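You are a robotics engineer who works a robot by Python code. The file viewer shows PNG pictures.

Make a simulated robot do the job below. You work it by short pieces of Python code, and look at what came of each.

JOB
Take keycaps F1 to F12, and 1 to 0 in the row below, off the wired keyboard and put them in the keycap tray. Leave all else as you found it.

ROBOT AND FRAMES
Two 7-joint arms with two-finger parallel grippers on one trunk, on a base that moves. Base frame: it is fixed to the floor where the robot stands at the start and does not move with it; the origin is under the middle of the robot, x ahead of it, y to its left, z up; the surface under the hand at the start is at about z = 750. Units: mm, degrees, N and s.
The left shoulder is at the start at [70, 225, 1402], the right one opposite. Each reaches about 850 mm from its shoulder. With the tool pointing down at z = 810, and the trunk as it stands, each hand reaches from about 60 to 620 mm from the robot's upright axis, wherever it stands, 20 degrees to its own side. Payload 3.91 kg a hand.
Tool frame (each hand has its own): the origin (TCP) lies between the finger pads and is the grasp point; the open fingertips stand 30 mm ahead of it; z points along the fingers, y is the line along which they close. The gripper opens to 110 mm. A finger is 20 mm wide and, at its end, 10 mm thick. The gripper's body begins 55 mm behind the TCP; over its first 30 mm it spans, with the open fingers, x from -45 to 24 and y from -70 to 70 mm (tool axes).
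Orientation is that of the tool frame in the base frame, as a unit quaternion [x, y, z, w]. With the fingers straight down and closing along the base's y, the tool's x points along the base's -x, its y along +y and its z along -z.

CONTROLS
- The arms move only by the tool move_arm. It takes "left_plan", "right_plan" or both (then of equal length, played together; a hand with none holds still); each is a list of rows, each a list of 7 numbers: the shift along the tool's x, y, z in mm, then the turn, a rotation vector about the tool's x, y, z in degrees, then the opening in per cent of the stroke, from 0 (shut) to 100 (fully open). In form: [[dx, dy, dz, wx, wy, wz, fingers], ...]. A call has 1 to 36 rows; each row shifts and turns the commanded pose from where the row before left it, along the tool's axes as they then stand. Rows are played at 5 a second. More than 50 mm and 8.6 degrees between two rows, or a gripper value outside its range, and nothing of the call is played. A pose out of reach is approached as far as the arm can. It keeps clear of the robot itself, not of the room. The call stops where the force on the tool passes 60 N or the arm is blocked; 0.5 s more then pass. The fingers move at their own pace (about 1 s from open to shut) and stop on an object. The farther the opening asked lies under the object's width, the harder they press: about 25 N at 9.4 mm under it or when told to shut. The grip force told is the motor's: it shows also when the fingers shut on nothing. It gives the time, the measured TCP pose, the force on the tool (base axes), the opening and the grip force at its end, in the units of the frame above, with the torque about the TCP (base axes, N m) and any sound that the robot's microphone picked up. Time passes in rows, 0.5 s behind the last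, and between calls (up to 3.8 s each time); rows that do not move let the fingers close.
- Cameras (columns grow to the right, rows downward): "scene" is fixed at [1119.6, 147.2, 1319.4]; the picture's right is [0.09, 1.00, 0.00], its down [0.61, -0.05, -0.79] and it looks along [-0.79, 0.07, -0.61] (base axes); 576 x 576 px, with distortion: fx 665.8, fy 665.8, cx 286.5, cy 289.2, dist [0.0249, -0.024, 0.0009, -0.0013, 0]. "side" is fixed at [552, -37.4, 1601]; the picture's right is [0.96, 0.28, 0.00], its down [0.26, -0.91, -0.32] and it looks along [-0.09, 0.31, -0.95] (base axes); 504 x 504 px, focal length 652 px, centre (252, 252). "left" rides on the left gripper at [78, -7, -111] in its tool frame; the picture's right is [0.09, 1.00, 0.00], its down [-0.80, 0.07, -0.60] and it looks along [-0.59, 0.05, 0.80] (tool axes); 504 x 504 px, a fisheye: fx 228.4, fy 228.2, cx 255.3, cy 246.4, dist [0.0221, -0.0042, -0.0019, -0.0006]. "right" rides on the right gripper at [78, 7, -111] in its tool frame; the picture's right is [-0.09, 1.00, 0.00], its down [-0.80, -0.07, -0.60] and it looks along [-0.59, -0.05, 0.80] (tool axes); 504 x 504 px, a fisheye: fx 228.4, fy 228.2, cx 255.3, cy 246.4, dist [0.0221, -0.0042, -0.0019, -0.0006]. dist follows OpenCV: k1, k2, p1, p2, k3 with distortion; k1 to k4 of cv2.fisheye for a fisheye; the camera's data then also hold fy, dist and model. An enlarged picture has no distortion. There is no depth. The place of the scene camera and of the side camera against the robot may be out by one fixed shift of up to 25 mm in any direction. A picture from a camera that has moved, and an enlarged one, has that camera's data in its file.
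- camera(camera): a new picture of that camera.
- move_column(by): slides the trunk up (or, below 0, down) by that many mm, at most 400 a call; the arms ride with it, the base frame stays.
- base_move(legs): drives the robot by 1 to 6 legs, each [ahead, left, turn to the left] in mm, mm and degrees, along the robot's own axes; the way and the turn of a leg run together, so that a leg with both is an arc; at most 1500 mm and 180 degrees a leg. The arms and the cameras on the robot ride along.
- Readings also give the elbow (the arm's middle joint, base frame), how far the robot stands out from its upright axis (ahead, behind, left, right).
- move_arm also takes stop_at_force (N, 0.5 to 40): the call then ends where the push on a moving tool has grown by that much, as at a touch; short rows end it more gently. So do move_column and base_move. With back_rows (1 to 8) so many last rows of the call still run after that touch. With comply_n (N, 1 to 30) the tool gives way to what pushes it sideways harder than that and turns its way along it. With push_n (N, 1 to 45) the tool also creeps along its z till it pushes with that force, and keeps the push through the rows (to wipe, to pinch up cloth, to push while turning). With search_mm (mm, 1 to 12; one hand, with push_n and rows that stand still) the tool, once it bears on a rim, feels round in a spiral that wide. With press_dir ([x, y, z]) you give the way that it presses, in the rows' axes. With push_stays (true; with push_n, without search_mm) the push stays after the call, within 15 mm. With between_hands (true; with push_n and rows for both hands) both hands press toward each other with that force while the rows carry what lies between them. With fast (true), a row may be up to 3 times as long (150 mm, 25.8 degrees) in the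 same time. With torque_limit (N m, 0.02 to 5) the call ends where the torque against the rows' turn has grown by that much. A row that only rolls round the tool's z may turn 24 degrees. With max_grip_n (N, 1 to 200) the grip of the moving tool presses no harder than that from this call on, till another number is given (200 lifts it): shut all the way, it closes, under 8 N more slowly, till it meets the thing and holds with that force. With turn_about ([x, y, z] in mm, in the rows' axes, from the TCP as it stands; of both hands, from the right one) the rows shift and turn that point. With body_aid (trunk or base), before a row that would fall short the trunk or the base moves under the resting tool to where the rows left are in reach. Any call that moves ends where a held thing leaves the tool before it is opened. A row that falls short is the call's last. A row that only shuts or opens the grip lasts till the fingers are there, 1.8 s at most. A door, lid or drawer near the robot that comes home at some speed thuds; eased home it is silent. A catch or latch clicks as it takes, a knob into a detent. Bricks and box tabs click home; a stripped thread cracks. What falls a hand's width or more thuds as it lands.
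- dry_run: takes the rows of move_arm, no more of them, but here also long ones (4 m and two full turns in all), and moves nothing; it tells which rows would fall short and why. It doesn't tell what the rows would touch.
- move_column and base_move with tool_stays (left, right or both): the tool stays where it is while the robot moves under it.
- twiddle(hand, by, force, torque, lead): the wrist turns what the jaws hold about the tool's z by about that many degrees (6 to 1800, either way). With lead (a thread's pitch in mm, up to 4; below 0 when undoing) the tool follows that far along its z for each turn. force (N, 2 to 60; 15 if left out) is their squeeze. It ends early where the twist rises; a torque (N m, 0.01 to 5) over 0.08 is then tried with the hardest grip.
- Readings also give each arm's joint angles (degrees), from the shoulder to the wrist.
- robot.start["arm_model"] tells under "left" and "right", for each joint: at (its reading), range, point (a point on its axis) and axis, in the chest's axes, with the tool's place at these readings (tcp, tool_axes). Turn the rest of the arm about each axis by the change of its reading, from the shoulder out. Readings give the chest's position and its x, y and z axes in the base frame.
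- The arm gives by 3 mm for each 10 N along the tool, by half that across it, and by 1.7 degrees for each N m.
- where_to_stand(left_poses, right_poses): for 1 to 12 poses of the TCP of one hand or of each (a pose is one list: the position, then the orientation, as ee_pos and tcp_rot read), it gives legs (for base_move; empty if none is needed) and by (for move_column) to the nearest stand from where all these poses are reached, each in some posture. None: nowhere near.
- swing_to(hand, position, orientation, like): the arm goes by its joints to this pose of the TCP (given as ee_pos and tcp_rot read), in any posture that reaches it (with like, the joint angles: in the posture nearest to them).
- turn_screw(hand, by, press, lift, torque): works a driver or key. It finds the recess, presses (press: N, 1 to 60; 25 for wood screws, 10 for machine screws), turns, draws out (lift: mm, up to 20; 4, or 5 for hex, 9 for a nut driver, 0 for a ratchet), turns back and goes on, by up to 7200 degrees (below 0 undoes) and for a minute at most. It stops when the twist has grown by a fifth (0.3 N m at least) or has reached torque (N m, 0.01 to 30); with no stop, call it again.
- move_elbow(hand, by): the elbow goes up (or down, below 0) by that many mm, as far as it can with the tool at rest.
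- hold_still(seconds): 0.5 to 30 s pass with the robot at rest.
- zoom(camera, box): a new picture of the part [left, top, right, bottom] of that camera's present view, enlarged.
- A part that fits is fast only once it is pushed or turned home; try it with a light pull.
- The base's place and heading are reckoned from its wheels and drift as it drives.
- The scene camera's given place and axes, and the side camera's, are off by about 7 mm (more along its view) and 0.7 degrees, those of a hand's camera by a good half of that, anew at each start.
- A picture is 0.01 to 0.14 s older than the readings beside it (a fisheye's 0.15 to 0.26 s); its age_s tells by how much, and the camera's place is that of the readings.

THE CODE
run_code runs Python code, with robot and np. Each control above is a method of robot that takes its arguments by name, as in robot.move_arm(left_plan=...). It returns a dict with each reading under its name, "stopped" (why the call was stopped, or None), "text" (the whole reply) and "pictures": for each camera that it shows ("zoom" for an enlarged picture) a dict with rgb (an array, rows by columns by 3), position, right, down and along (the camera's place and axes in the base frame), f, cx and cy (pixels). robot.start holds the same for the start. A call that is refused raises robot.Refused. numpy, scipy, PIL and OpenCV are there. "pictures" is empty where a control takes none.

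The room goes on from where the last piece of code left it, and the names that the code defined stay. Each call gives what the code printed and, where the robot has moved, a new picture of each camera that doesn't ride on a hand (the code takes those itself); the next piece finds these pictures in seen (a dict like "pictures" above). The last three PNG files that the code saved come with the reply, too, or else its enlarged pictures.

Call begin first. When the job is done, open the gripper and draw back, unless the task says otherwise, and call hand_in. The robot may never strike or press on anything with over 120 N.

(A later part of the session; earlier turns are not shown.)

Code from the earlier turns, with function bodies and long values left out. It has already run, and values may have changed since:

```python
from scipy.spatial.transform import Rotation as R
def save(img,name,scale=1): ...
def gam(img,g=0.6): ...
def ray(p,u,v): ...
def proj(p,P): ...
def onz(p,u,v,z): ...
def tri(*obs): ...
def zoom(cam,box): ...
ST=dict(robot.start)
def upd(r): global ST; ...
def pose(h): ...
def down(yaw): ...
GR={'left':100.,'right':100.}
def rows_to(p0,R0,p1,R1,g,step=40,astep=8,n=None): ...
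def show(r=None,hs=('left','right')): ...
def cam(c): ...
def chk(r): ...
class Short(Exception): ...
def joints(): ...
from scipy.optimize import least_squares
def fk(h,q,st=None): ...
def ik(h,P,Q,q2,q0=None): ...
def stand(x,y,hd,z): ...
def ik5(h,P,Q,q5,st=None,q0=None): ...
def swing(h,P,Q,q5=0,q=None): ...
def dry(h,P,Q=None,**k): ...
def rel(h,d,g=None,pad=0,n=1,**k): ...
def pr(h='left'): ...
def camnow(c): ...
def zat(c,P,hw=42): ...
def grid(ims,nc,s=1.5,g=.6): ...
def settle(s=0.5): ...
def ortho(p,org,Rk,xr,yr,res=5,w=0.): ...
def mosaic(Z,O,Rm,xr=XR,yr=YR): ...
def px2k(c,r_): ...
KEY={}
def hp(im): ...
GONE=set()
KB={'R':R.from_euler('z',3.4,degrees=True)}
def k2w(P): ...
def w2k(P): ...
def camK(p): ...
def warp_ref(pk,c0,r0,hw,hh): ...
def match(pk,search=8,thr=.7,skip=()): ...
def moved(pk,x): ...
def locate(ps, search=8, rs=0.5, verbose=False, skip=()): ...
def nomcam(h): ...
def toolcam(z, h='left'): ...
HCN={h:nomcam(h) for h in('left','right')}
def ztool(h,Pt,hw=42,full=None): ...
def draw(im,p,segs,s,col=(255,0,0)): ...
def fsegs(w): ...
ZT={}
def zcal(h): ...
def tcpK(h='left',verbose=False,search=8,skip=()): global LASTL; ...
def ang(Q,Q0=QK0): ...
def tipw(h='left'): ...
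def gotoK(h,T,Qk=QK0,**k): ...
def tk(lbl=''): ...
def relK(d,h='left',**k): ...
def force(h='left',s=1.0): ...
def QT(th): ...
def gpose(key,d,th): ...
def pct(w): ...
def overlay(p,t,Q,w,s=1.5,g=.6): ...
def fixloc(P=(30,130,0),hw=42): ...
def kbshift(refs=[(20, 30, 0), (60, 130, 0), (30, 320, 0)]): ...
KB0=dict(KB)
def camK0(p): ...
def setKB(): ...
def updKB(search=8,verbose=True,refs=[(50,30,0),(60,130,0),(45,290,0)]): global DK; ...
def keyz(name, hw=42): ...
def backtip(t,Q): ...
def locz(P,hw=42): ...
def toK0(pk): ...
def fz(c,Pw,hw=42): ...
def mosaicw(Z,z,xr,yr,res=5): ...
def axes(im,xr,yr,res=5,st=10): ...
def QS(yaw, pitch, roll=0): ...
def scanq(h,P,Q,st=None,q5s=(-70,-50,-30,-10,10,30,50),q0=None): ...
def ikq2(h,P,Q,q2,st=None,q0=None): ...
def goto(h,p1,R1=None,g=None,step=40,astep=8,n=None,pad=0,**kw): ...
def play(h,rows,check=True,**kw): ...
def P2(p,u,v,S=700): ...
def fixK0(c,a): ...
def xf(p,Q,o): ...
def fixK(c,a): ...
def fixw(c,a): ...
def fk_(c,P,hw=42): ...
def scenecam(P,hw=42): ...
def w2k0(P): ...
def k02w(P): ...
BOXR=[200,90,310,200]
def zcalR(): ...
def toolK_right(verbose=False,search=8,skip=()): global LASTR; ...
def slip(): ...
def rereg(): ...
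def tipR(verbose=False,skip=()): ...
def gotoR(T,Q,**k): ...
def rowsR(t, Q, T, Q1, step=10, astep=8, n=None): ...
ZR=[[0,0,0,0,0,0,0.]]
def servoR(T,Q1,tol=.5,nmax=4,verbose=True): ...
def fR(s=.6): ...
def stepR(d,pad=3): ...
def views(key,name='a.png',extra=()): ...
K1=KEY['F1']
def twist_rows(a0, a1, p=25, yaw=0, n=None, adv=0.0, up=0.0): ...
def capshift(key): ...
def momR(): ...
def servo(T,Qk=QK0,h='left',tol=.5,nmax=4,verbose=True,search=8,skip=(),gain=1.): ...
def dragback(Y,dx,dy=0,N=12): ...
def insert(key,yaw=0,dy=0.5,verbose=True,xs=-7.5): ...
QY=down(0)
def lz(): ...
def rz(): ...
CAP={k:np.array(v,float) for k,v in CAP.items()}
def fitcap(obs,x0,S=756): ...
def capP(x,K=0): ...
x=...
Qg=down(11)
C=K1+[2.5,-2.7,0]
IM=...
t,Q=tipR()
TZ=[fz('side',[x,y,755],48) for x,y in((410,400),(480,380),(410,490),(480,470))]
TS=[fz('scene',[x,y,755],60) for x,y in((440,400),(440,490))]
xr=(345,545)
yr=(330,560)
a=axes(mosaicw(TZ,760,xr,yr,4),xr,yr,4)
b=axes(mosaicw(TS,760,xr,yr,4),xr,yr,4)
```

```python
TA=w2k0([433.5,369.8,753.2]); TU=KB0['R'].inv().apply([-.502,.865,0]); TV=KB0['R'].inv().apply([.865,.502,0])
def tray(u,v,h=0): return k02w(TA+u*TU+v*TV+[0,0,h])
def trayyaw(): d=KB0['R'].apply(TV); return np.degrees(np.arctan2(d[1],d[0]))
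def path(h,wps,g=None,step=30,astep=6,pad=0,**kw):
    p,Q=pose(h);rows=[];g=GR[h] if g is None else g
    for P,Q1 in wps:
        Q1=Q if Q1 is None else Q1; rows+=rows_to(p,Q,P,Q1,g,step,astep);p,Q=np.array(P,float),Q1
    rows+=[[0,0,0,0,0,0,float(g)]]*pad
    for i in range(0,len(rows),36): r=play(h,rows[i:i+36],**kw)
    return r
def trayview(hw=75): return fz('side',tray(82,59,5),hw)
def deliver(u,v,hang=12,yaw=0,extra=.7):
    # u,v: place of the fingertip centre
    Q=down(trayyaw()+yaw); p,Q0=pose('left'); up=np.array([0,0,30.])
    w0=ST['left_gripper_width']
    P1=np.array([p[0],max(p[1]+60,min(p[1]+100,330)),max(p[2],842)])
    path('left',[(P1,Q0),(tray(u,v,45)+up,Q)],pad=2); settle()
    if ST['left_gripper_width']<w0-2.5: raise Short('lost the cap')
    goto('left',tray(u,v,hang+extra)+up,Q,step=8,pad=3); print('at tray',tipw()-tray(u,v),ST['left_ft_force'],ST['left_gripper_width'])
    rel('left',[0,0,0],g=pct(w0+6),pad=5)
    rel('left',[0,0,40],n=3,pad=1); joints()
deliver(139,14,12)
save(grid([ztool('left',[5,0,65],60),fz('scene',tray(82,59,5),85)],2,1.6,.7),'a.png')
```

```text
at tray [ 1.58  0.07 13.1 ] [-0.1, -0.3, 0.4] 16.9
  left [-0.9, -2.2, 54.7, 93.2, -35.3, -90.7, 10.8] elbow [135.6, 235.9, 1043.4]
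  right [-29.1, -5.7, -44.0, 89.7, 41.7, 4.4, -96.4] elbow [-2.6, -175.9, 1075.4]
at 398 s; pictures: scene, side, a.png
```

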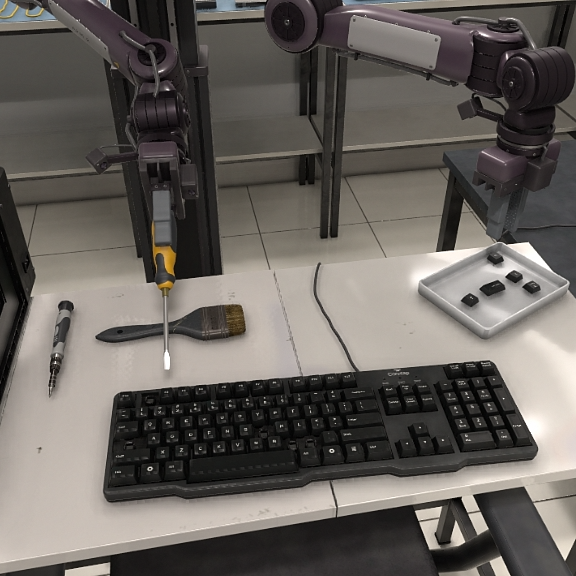

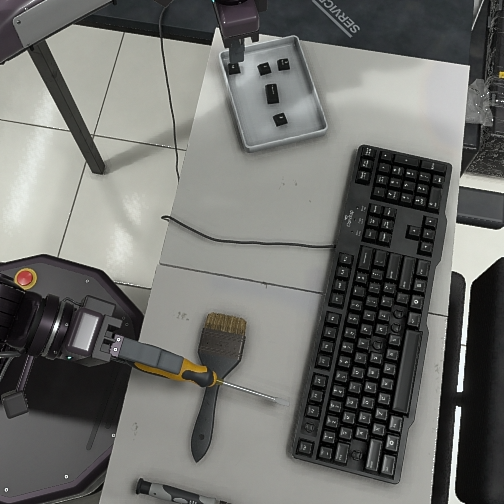

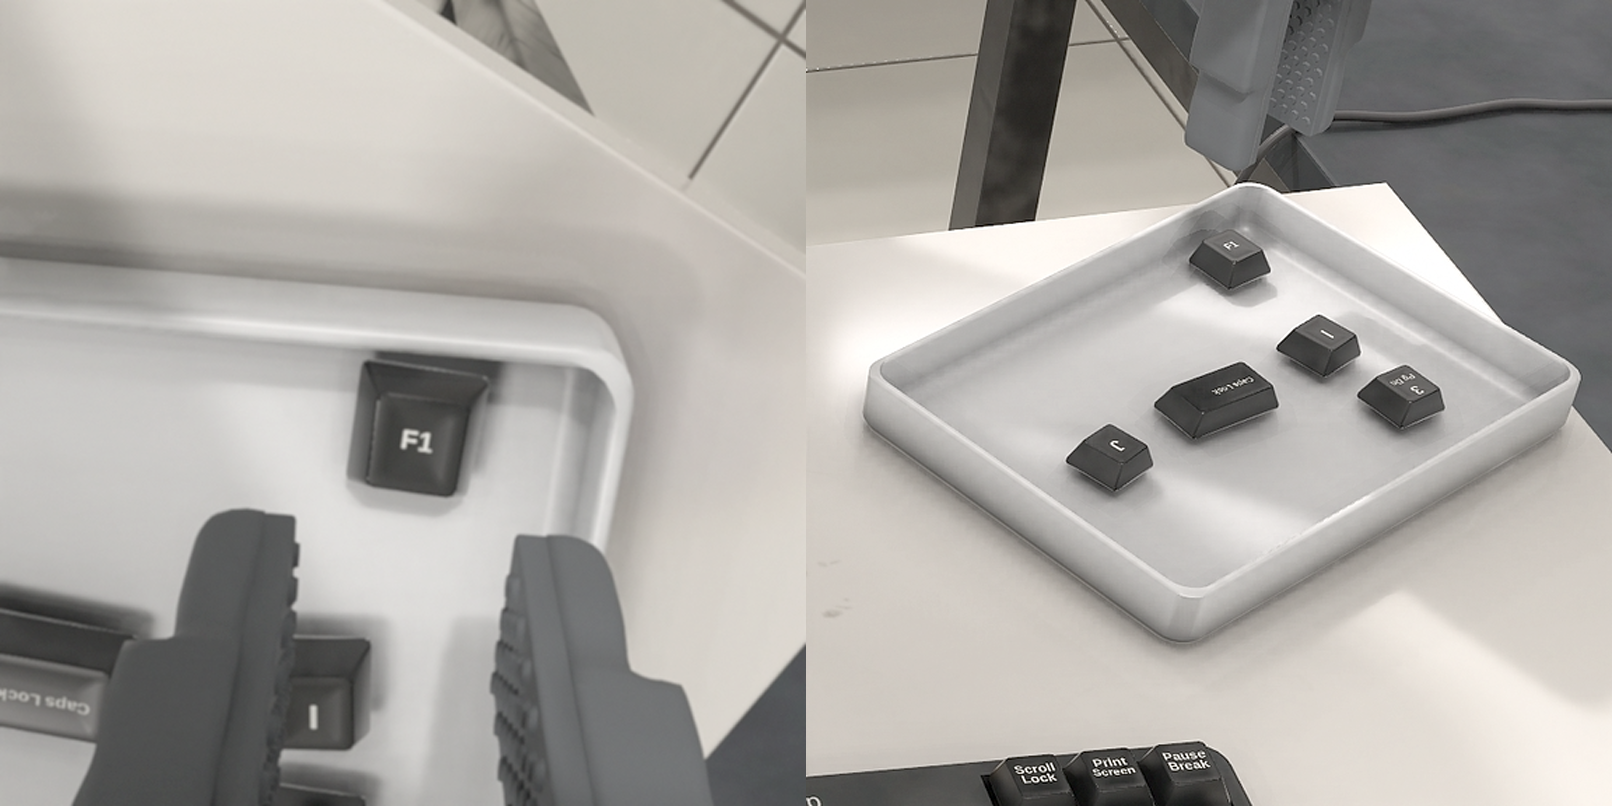

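```python
def home_left(Y):
    Qw=KB['R']*QY; path('left',[(k2w([0,Y,70])-Qw.apply([0,0,30]),Qw)],g=pct(24),pad=1,max_grip_n=200)
home_left(190); joints()
def heard(r): return [l for l in r['text'].split('\n') if l.startswith('heard')]
def pop(key,yaw=0,amax=-36,verbose=True):
    a0=0
    for a1 in (-14,-24,amax):
        r=play('right',twist_rows(a0,a1,yaw=yaw,n=3,adv=-.3 if a0==0 else 0)+ZR*3,check=False); a0=a1
        if 'pop' in r['text']: break
    else:
        print('no pop'); 
    ok='pop' in r['text']
    t,Q=tipR(skip=(key,))
    if verbose: print('  popped',ok,a0,t-KEY[key])
    return ok,t,Q
key='F2';K=KEY[key]
t,Q,f0=insert(key,dy=0.3)
ok,t,Q=pop(key)
IM=[]
def tipto(key,T,Q1=None,n=4,f0=0):
    t,Q=tipR(skip=(key,)); play('right',rowsR(t,Q,KEY[key]+T,Q if Q1 is None else Q1,n=n)+ZR*3,check=False)
    f=fR(.6)-f0; t,Q=tipR(skip=(key,)); print('  lift',t-KEY[key],f); return t,Q,f
if ok:
    tipto(key,[-6.5,0,-5.8],QS(0,25),f0=f0)
    for T in ([-3.6,0,-3.6],[-1.0,0,-1.5],[1.2,0,.4]):
        t,Q,f=tipto(key,T,f0=f0)
        IM+=[fk_('side',K+[4,0,0],18),fk_('scene',K+[4,0,0],20),rz()]
        if np.linalg.norm(f)>1.3: break
    save(grid(IM,3,600/504,.5),'a.png'); updKB()
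```

```text
left [21.2, -1.5, -1.0, 70.9, -24.7, -92.7, 28.0] elbow [258.1, 224.4, 1070.2]
  right [-29.2, -5.7, -44.1, 89.8, 41.8, 4.6, -96.5] elbow [-5.3, -174.3, 1077.4]
Traceback (most recent call last):
  File "code62", line 7, in insert
    t,Q=servoR(K+[-12.3,dy-4*np.tan(np.radians(yaw)),-5.5],Q0,tol=np.array([.9,1.,1.2]),verbose=False)
        ~~~~~~^^^^^^^^^^^^^^^^^^^^^^^^^^^^^^^^^^^^^^^^^^^^^^^^^^^^^^^^^^^^^^^^^^^^^^^^^^^^^^^^^^^^^^^^
  File "code55", line 32, in servoR
    t,Q=tipR();e=np.array(T)-t;a=ang(Q,Q1)
        ~~~~^^
  File "code55", line 17, in tipR
    p,Q=toolK_right(verbose,skip=skip); return p+Q.apply(TIP),Q
        ~~~~~~~~~~~^^^^^^^^^^^^^^^^^^^
  File "code53", line 9, in toolK_right
    if L is None: raise Short('no match')
                  ^^^^^^^^^^^^^^^^^^^^^^^
Short: no match
at 403 s; pictures: scene, side, 954_zoom.png, 957_zoom.png
```

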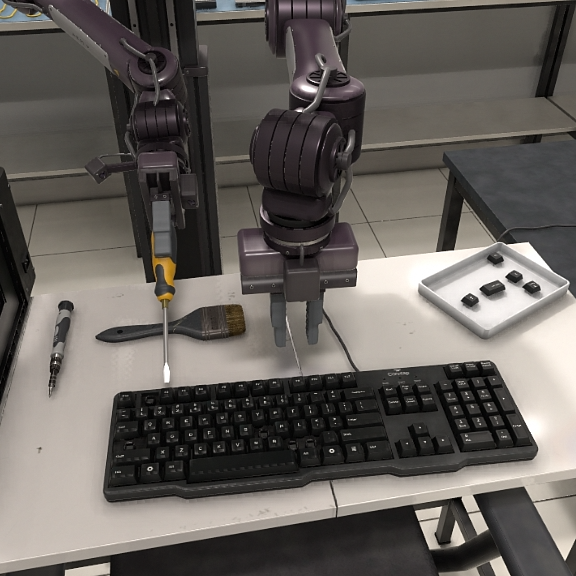

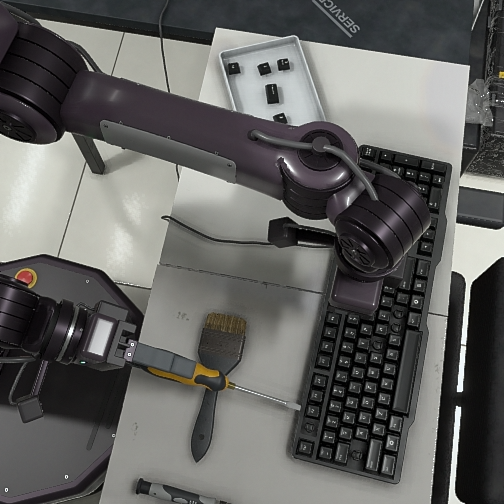

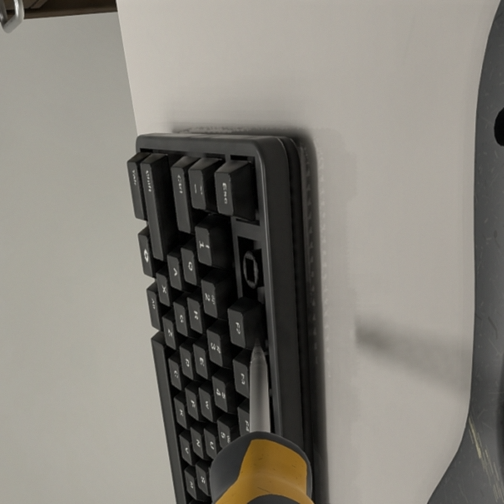

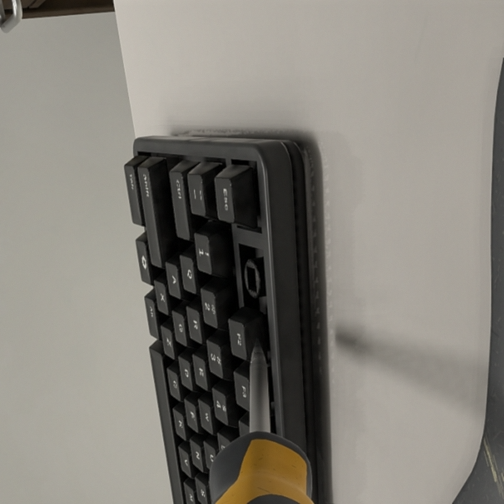

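```python
BIAS=np.array([-.5,-3.0,-5.])
def toolK_right(verbose=False,search=9,skip=()):
    global LASTR
    z=zoom('right',BOXR); z['position']=z['position']+pose('right')[1].apply(BIAS)
    for s in (search,14):
        L=locate(z,search=s,verbose=verbose,skip=skip)
        if L is not None and len(L['e'])>=8 and np.median(list(L['e'].values()))<.15: break
    else: raise Short('no match')
    pk=L['pk'][0]; M=np.stack([pk[k] for k in('right','down','along')],1)@ZT['right'].T
    Q=R.from_matrix(M); LASTR=L
    return pk['position']-Q.apply(HCN['right']['position']),Q
print(tipR(True)[0]-KEY['F2'],slip())
t,Q,f0=insert(key,dy=0.3)
ok,t,Q=pop(key)
IM=[]
def tipto(key,T,Q1=None,n=4,f0=0):
    t,Q=tipR(skip=(key,)); play('right',rowsR(t,Q,KEY[key]+T,Q if Q1 is None else Q1,n=n)+ZR*3,check=False)
    f=fR(.6)-f0; t,Q=tipR(skip=(key,)); print('  lift',t-KEY[key],f); return t,Q,f
if ok:
    tipto(key,[-6.5,0,-5.8],QS(0,25),f0=f0)
    for T in ([-3.6,0,-3.6],[-1.0,0,-1.5],[1.2,0,.4]):
        t,Q,f=tipto(key,T,f0=f0)
        IM+=[fk_('side',K+[4,0,0],18),fk_('scene',K+[4,0,0],20),rz()]
        if np.linalg.norm(f)>1.3: break
    save(grid(IM,3,600/504,.5),'a.png'); updKB()
```

```text
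n 23 med 0.06 x [ 1.44 -0.82  1.19 -0.11  0.3  -0.15] out []
[-15.53  -0.01   0.57] (4, -1, 8)
  rest [-11.26   0.01  -6.75] [-0.06  0.16  2.14]
  rest [-11.16   0.05  -6.79] [ 0.06 -0.93  1.83]
  rest [-11.04   0.07  -7.13] [-0.11  0.29  2.77]
  rest [-11.65   1.28  -7.74] [-0.12 -0.52  2.23]
  in   [-8.13  1.85 -8.25] [0.58 0.47 1.5 ]
  in   [-7.3   0.4  -8.62] [0.77 0.56 1.71]
  !! heard: pop
  popped True -14 [-7.59 -0.02 -7.99]
  lift [-6.25 -0.45 -7.79] [ 0.18 -0.19  0.29]
  lift [-4.47 -0.37 -3.89] [ 0.12 -0.07  0.19]
  lift [-1.21  0.39 -0.51] [-0.11 -0.15 -0.05]
  lift [0.81 0.04 0.61] [-0.1  -0.18  0.12]
kb: n 42 res 0.02 step [ 0. -0.  0.] total [-4.78  0.3  -1.44]
at 425 s; pictures: scene, side, a.png
```

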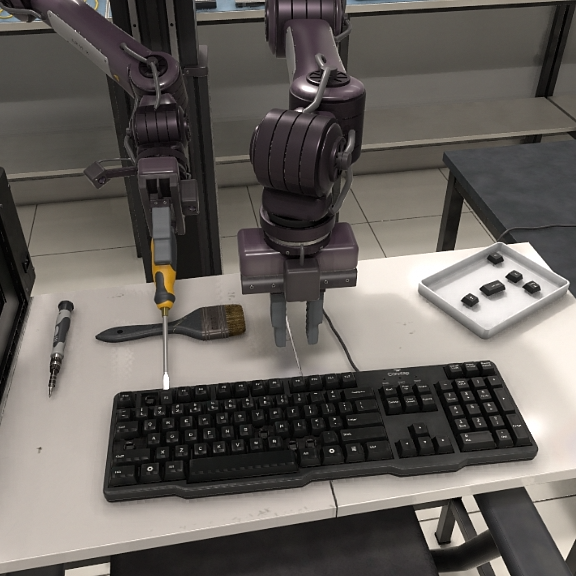

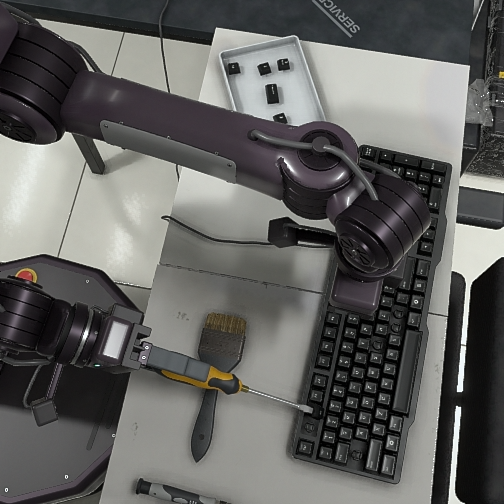

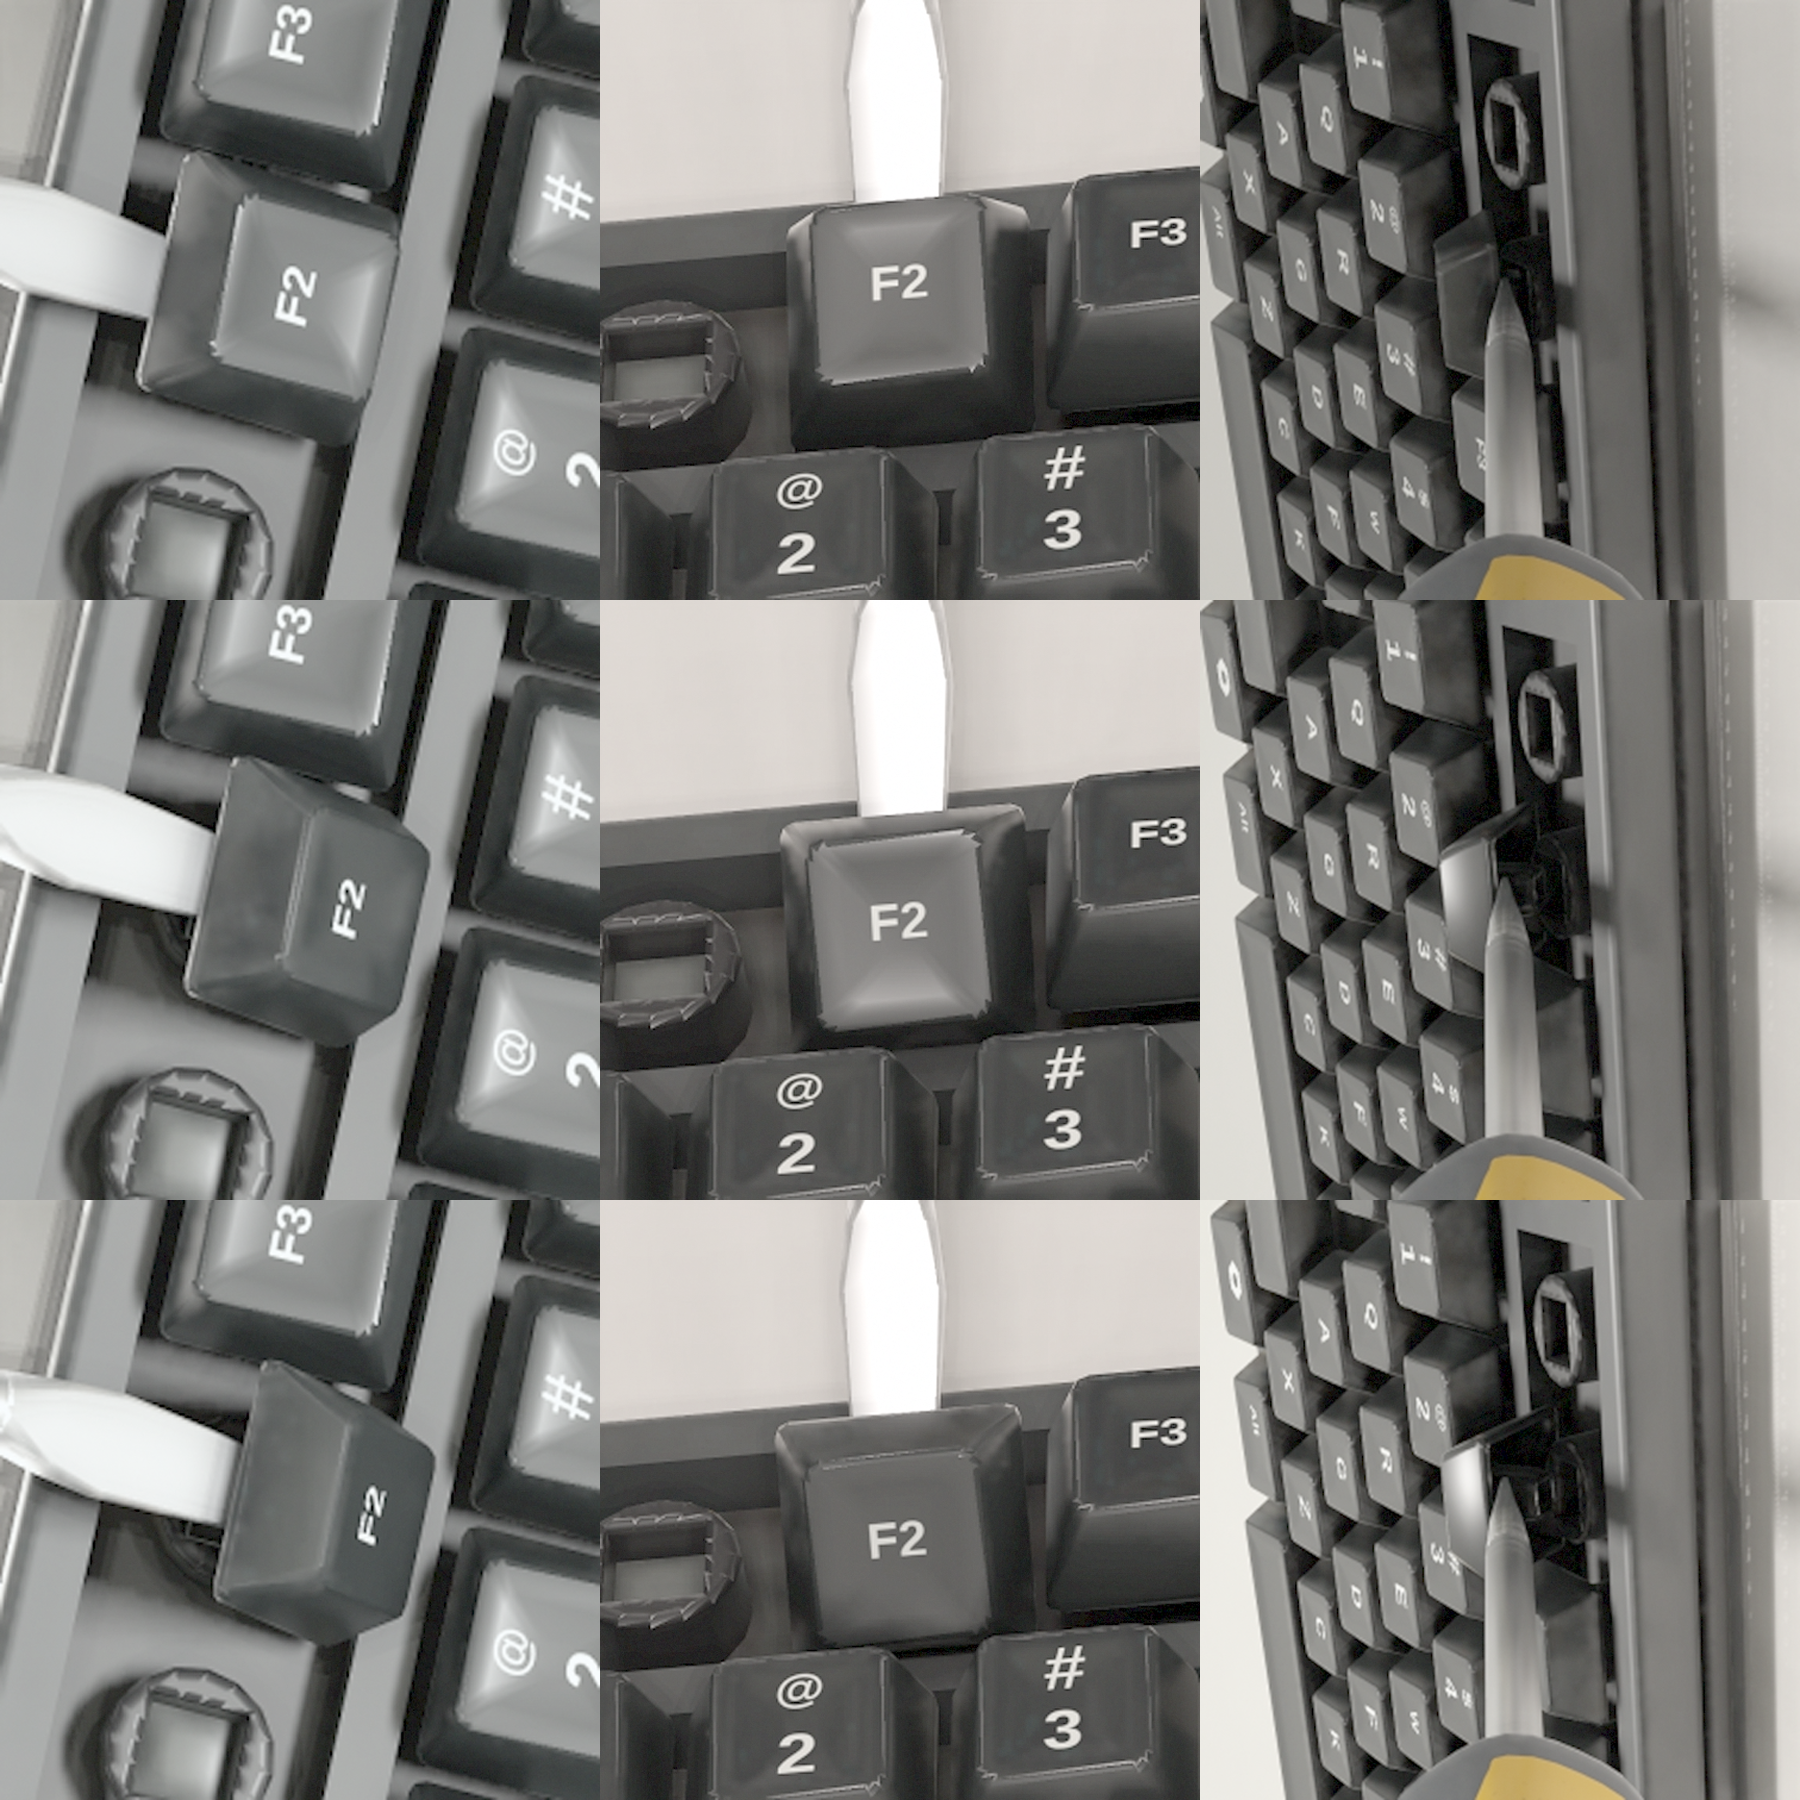

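```python
x=fitcap([(IM[6],{'bb+':(265,161),'bb-':(215,395),'tb+':(352,222),'tb-':(322,385),'tf+':(437,260),'tf-':(402,418),'bf-':(325,445)}),
 (IM[7],{'bb+':(420,204),'bb-':(175,222),'tb+':(380,252),'tb-':(207,268),'tf+':(392,435),'tf-':(218,448)})],np.r_[K+[9,0,1],0,.9,0],600)
print(capP(x,K),np.degrees(x[3:]))
x=fitcap([(IM[3],{'bb+':(234,158),'bb-':(184,392),'tb+':(318,205),'tb-':(285,368),'tf+':(432,245),'tf-':(396,410),'bf-':(340,448)}),
 (IM[4],{'bb+':(424,203),'bb-':(180,224),'tb+':(378,230),'tb-':(208,245),'tf+':(391,412),'tf-':(220,430)})],np.r_[K+[9,0,1],0,.9,0],600)
print(capP(x,K),np.degrees(x[3:]))
x=fitcap([(IM[0],{'bb+':(186,153),'bb-':(137,388),'tb+':(246,192),'tb-':(210,355),'tf+':(400,228),'tf-':(366,400),'bf-':(348,448)}),
 (IM[1],{'bb+':(428,213),'bb-':(188,232),'tb+':(383,194),'tb-':(212,208),'tf+':(390,372),'tf-':(218,385),'bf-':(192,450),'bf+':(434,430)})],np.r_[K+[9,0,1],0,.9,0],600)
print(capP(x,K),np.degrees(x[3:])); print(slip())
```

```text
rms 0.23
{'tb-': array([ 6. , -6. ,  6.4]), 'tb+': array([6.1, 6.2, 6.4]), 'tf+': array([13.5,  6.2, -4.9]), 'tf-': array([13.4, -6. , -4.9]), 'bb-': array([-0.8, -8.7,  4. ]), 'bb+': array([-0.7,  9.1,  4. ]), 'bf+': array([  9. ,   9. , -10.9]), 'bf-': array([  8.9,  -8.8, -10.9])} [ 0.1  56.83 -0.34]
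rms 0.17
{'tb-': array([ 3.3, -5.8,  5.9]), 'tb+': array([3.2, 6.4, 5.8]), 'tf+': array([12.8,  6.5, -3.6]), 'tf-': array([13. , -5.7, -3.5]), 'bb-': array([-2.8, -8.7,  2.1]), 'bb+': array([-3. ,  9.1,  2. ]), 'bf+': array([  9.8,   9.2, -10.4]), 'bf-': array([ 10. ,  -8.6, -10.4])} [-0.46 44.29  0.51]
rms 0.23
{'tb-': array([-2. , -5.8,  3.8]), 'tb+': array([-2.2,  6.4,  3.6]), 'tf+': array([10.3,  6.5, -1.4]), 'tf-': array([10.5, -5.7, -1.2]), 'bb-': array([-6.1, -8.8, -2. ]), 'bb+': array([-6.4,  9. , -2.3]), 'bf+': array([10.1,  9.1, -8.9]), 'bf-': array([10.4, -8.7, -8.6])} [-1.19 21.73  0.74]
(0, 0, 9)
at 425 s; pictures: 1016_zoom.png
```

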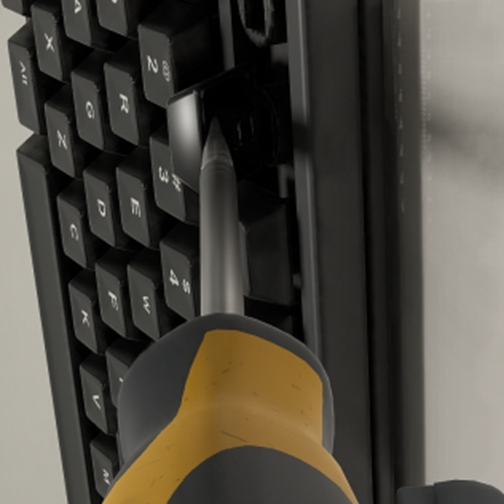

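```python
def grab(key,C,z=0.,Qg=QY,wopen=23,N=4,ztol=.5,verbose=False):
    K=KEY[key]; C=K+np.array([C[0],C[1],0.]); sk=(key,)
    Qw=KB['R']*Qg; up=-Qw.apply([0,0,30])
    path('left',[(k2w(C+[0,45,40])+up,Qw),(k2w(C+[0,0,24])+up,Qw)],g=pct(wopen),pad=3,max_grip_n=200)
    t,Q=servo(C+[0,0,10],Qg,tol=np.array([2,1.,2]),skip=sk,verbose=verbose,gain=.9)
    t,Q=servo(C+[0,0,z+.1],Qg,tol=np.array([2.2,1.3,ztol]),skip=sk,gain=.93,verbose=verbose)
    IM=[lz(),rz()]
    rel('left',[0,0,0],g=pct(13.5),pad=7,max_grip_n=N); settle(); w=ST['left_gripper_width']
    print('  grab at',t-K,'w',w,'g',ST['left_grasp_force'],'F',ST['left_mean force'])
    IM+=[lz(),rz()]
    if w<15.5: return False,IM,t
    r=relK([0.8,0,5],n=4,pad=2); settle(1); print('  lifted w',ST['left_gripper_width'],'g',ST['left_grasp_force'])
    IM+=[lz(),rz()]
    return ST['left_gripper_width']>15.5,IM,t
ok,IM,tg=grab('F2',(3,.2),z=-.3)
save(grid(IM,2 if len(IM)<6 else 3,1.1,.5),'a.png')
```

```text
grab at [ 2.52  1.12 -0.38] w 17.6 g 3.3 F [-0.33, -0.37, 0.71]
  lifted w 17.6 g 3.8
at 440 s; pictures: scene, side, a.png
```

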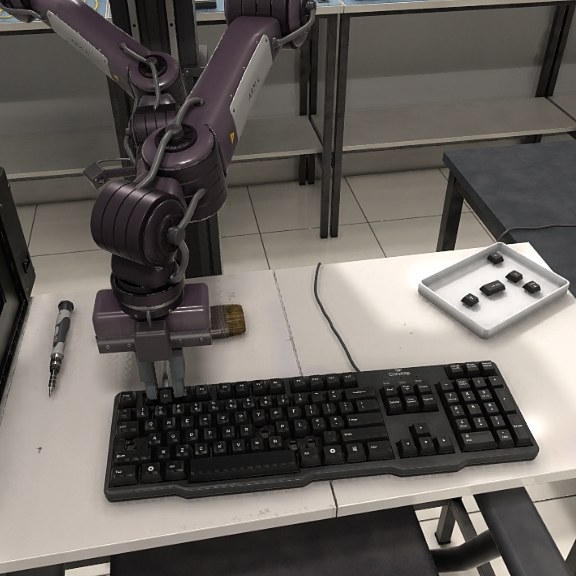

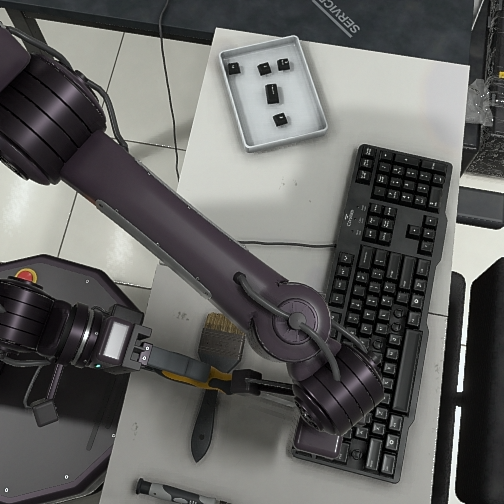

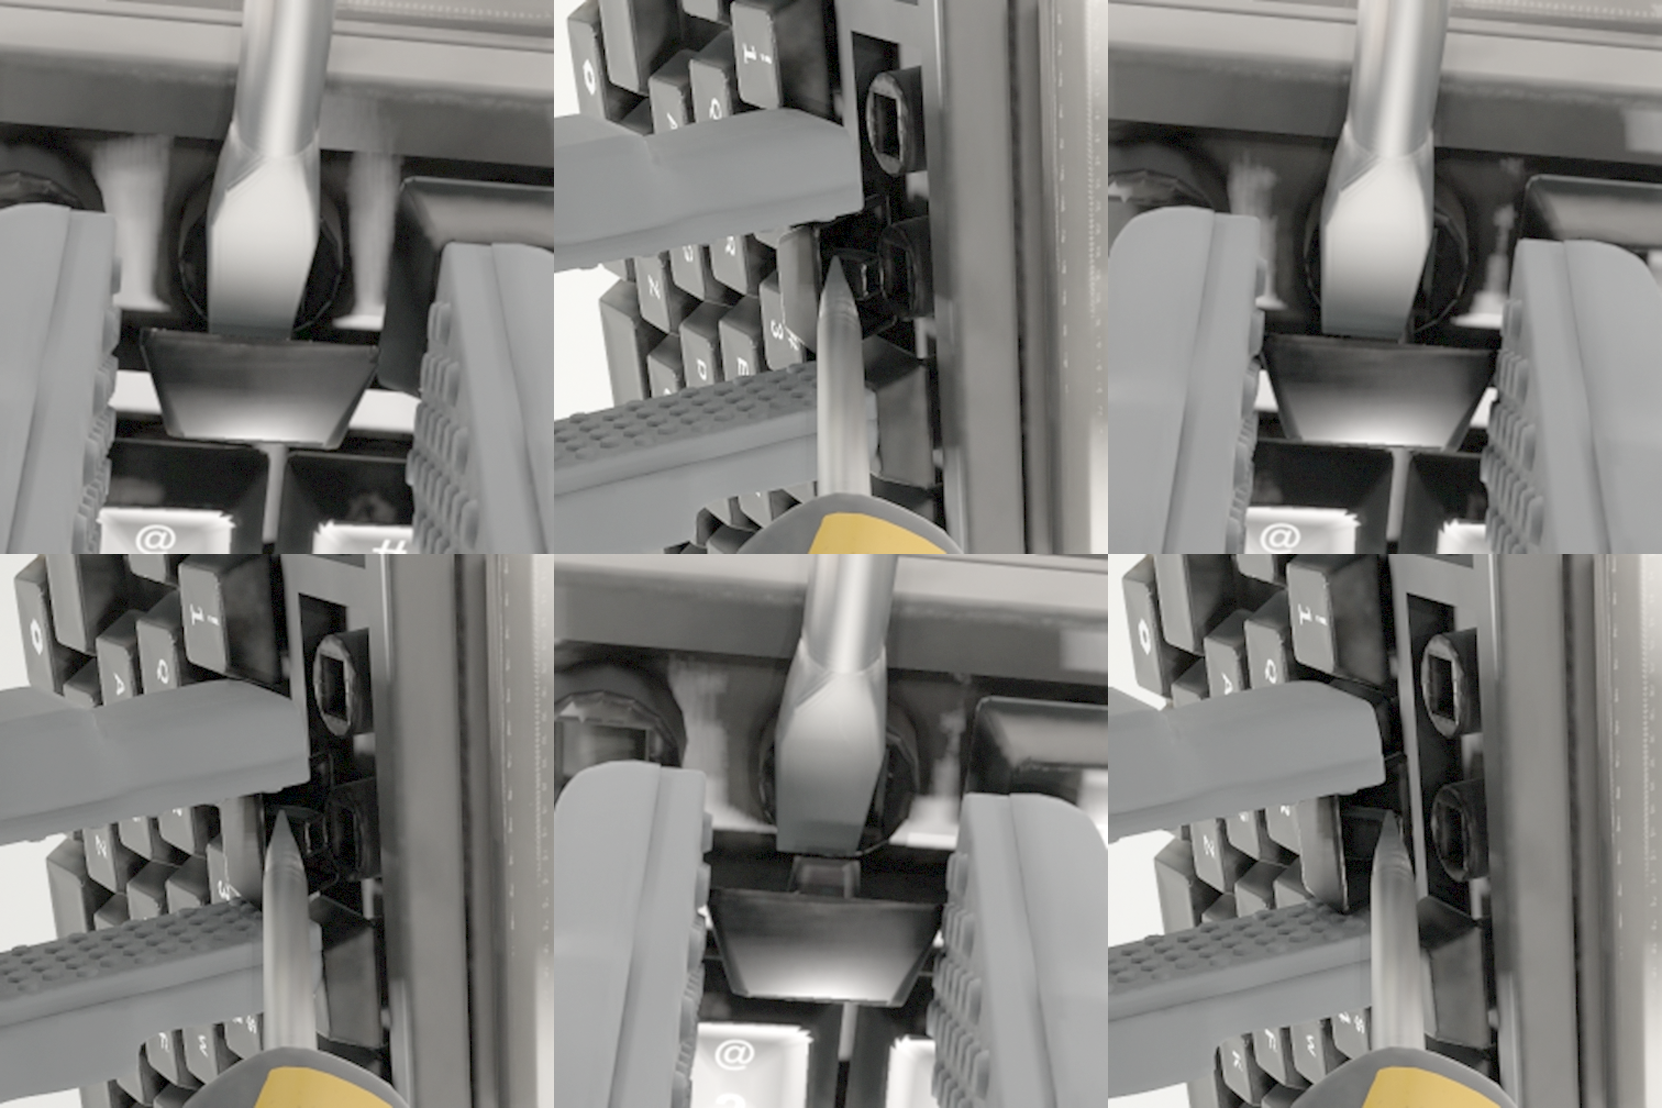

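```python
def blade_out(nextkey=None,yaw=0):
    t,Q=tipR(skip=tuple(KEY)); d=Q.apply([0,0,1])
    play('right',rowsR(t,Q,t+[-14,0,1.5],Q,n=4)+rowsR(t+[-14,0,1.5],Q,t+[-34,0,6],Q,n=2)+ZR,check=False)
def deliver(u,v,th=57,rear=(-3.3,4.3),lean=25,yaw=0,extra=.6,verbose=True):
    # u,v: wanted centre of the cap; th: its tilt; rear: its rear base edge from the fingertip centre (ahead, up)
    c,s=np.cos(np.radians(th)),np.sin(np.radians(th)); ax=np.array([c,-s]); nz=np.array([s,c]); E=np.array(rear)
    P=[E+17.8*ax,E+11.6*ax-3.3*nz,E+6.2*ax-3.3*nz,E+15.2*ax+7*nz]
    cl,sl=np.cos(np.radians(lean)),np.sin(np.radians(lean)); M=np.array([[cl,-sl],[sl,cl]])
    P=[M@p for p in P]; low=min(min(p[1] for p in P),-10*sl-1)
    vc=P[0][0]-9.4 if th-lean>28 else (P[1][0]+P[2][0])/2
    Q=R.from_euler('z',trayyaw()+yaw,degrees=True)*R.from_euler('y',-lean,degrees=True)*down(0)
    fw=R.from_euler('z',trayyaw()+yaw,degrees=True).apply([1,0,0])
    T=tray(u,v,-low+extra)-fw*vc; up=-Q.apply([0,0,30])
    p,Q0=pose('left'); w0=ST['left_gripper_width']
    P0=np.array([p[0],p[1],max(p[2],842)]); P1=np.array([p[0]-5,max(p[1]+50,min(p[1]+100,330)),P0[2]+5])
    path('left',[(P0,Q0),(P1,Q0),(T+[0,0,38]+up,Q)],pad=2); settle()
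    if ST['left_gripper_width']<w0-2.5: raise Short('lost the cap')
    goto('left',T+up,Q,step=8,pad=3); e=tipw()-T
    if verbose: print('  at tray err',e,ST['left_ft_force'],ST['left_gripper_width'])
    rel('left',[0,0,0],g=pct(w0+4.5),pad=5)
    rel('left',[0,0,45],n=3,pad=1)
GONE.add('F2'); blade_out(); print(ST['left_gripper_width'])
deliver(117,13,th=75,rear=(-2,4.3),lean=25); joints()
save(grid([ztool('left',[5,0,65],60),fz('scene',tray(82,59,5),85)],2,1.6,.7),'a.png')
```

```text
17.6
  at tray err [0.68 0.5  0.48] [0.5, -0.3, -0.4] 17.6
  left [-28.6, 4.8, 36.9, 106.1, -33.6, -53.7, 35.2] elbow [2.5, 269.2, 1072.1]
  right [-28.0, -4.6, -45.7, 89.2, 43.7, 3.7, -95.1] elbow [2.1, -180.8, 1073.9]
at 454 s; pictures: scene, side, a.png
```

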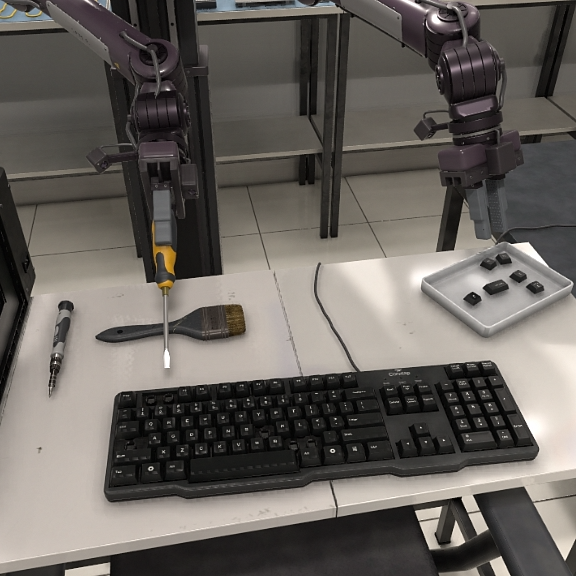

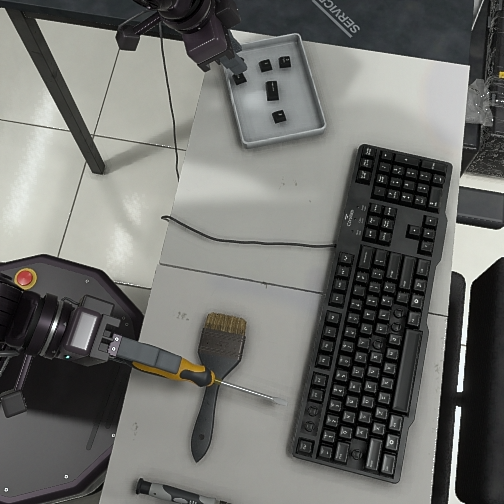

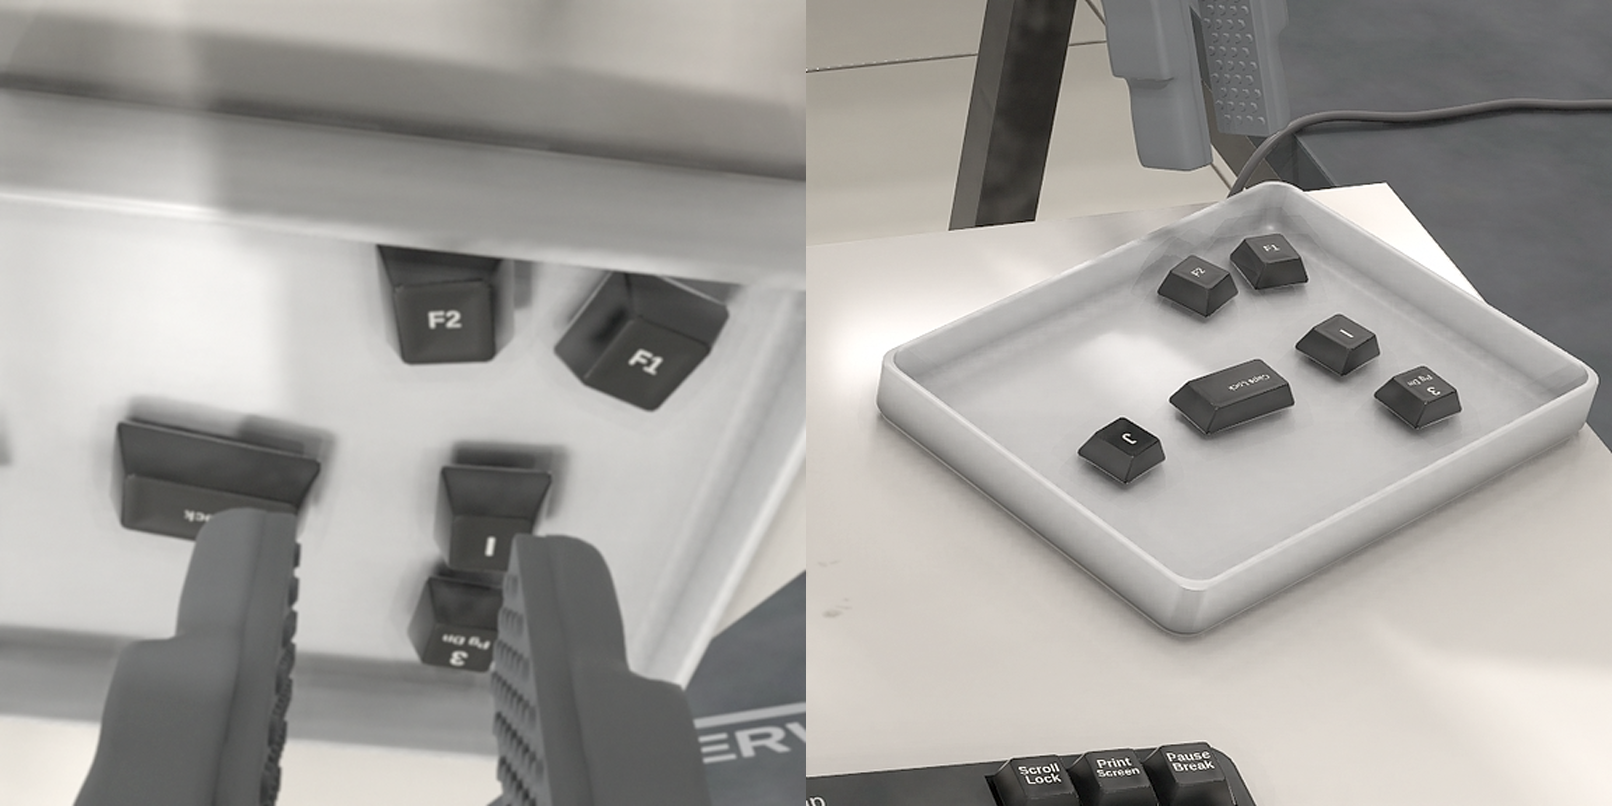

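```python
home_left(190); joints()
def traymap(z=770,c='side',res=4.5):
    Z=[fz(c,tray(u,v,10),48) for u,v in((35,25),(35,95),(130,25),(130,95))]
    best=None;M=np.stack([KB0['R'].apply(TV),KB0['R'].apply(TU),[0,0,1]],1);o=tray(0,0);o[2]=z
    for p in Z:
        im,m=ortho(p,o,M,(-15,135),(-15,180),res)
        if best is None: best,bm=im,m
        else: s=m>bm; best[s]=im[s]; bm=np.maximum(bm,m)
    return axes(gam(best,.8),(-15,135),(-15,180),res)
TM0=mosaicw(TZ,770,(335,545),(355,585),4)
TZ1=[fz('side',[x,y,755],48) for x,y in((410,400),(480,380),(410,490),(480,490))]
TM1=mosaicw(TZ1,770,(335,545),(355,585),4)
save(np.hstack([axes(TM0,(335,545),(355,585),4),axes(TM1,(335,545),(355,585),4)]),'a.png')
```

```text
left [20.4, -1.3, -0.8, 72.2, -28.2, -92.7, 31.6] elbow [253.8, 224.5, 1068.0]
  right [-28.2, -4.6, -45.8, 89.3, 43.8, 3.9, -95.1] elbow [-2.2, -181.8, 1072.2]
at 457 s; pictures: scene, side, a.png
```

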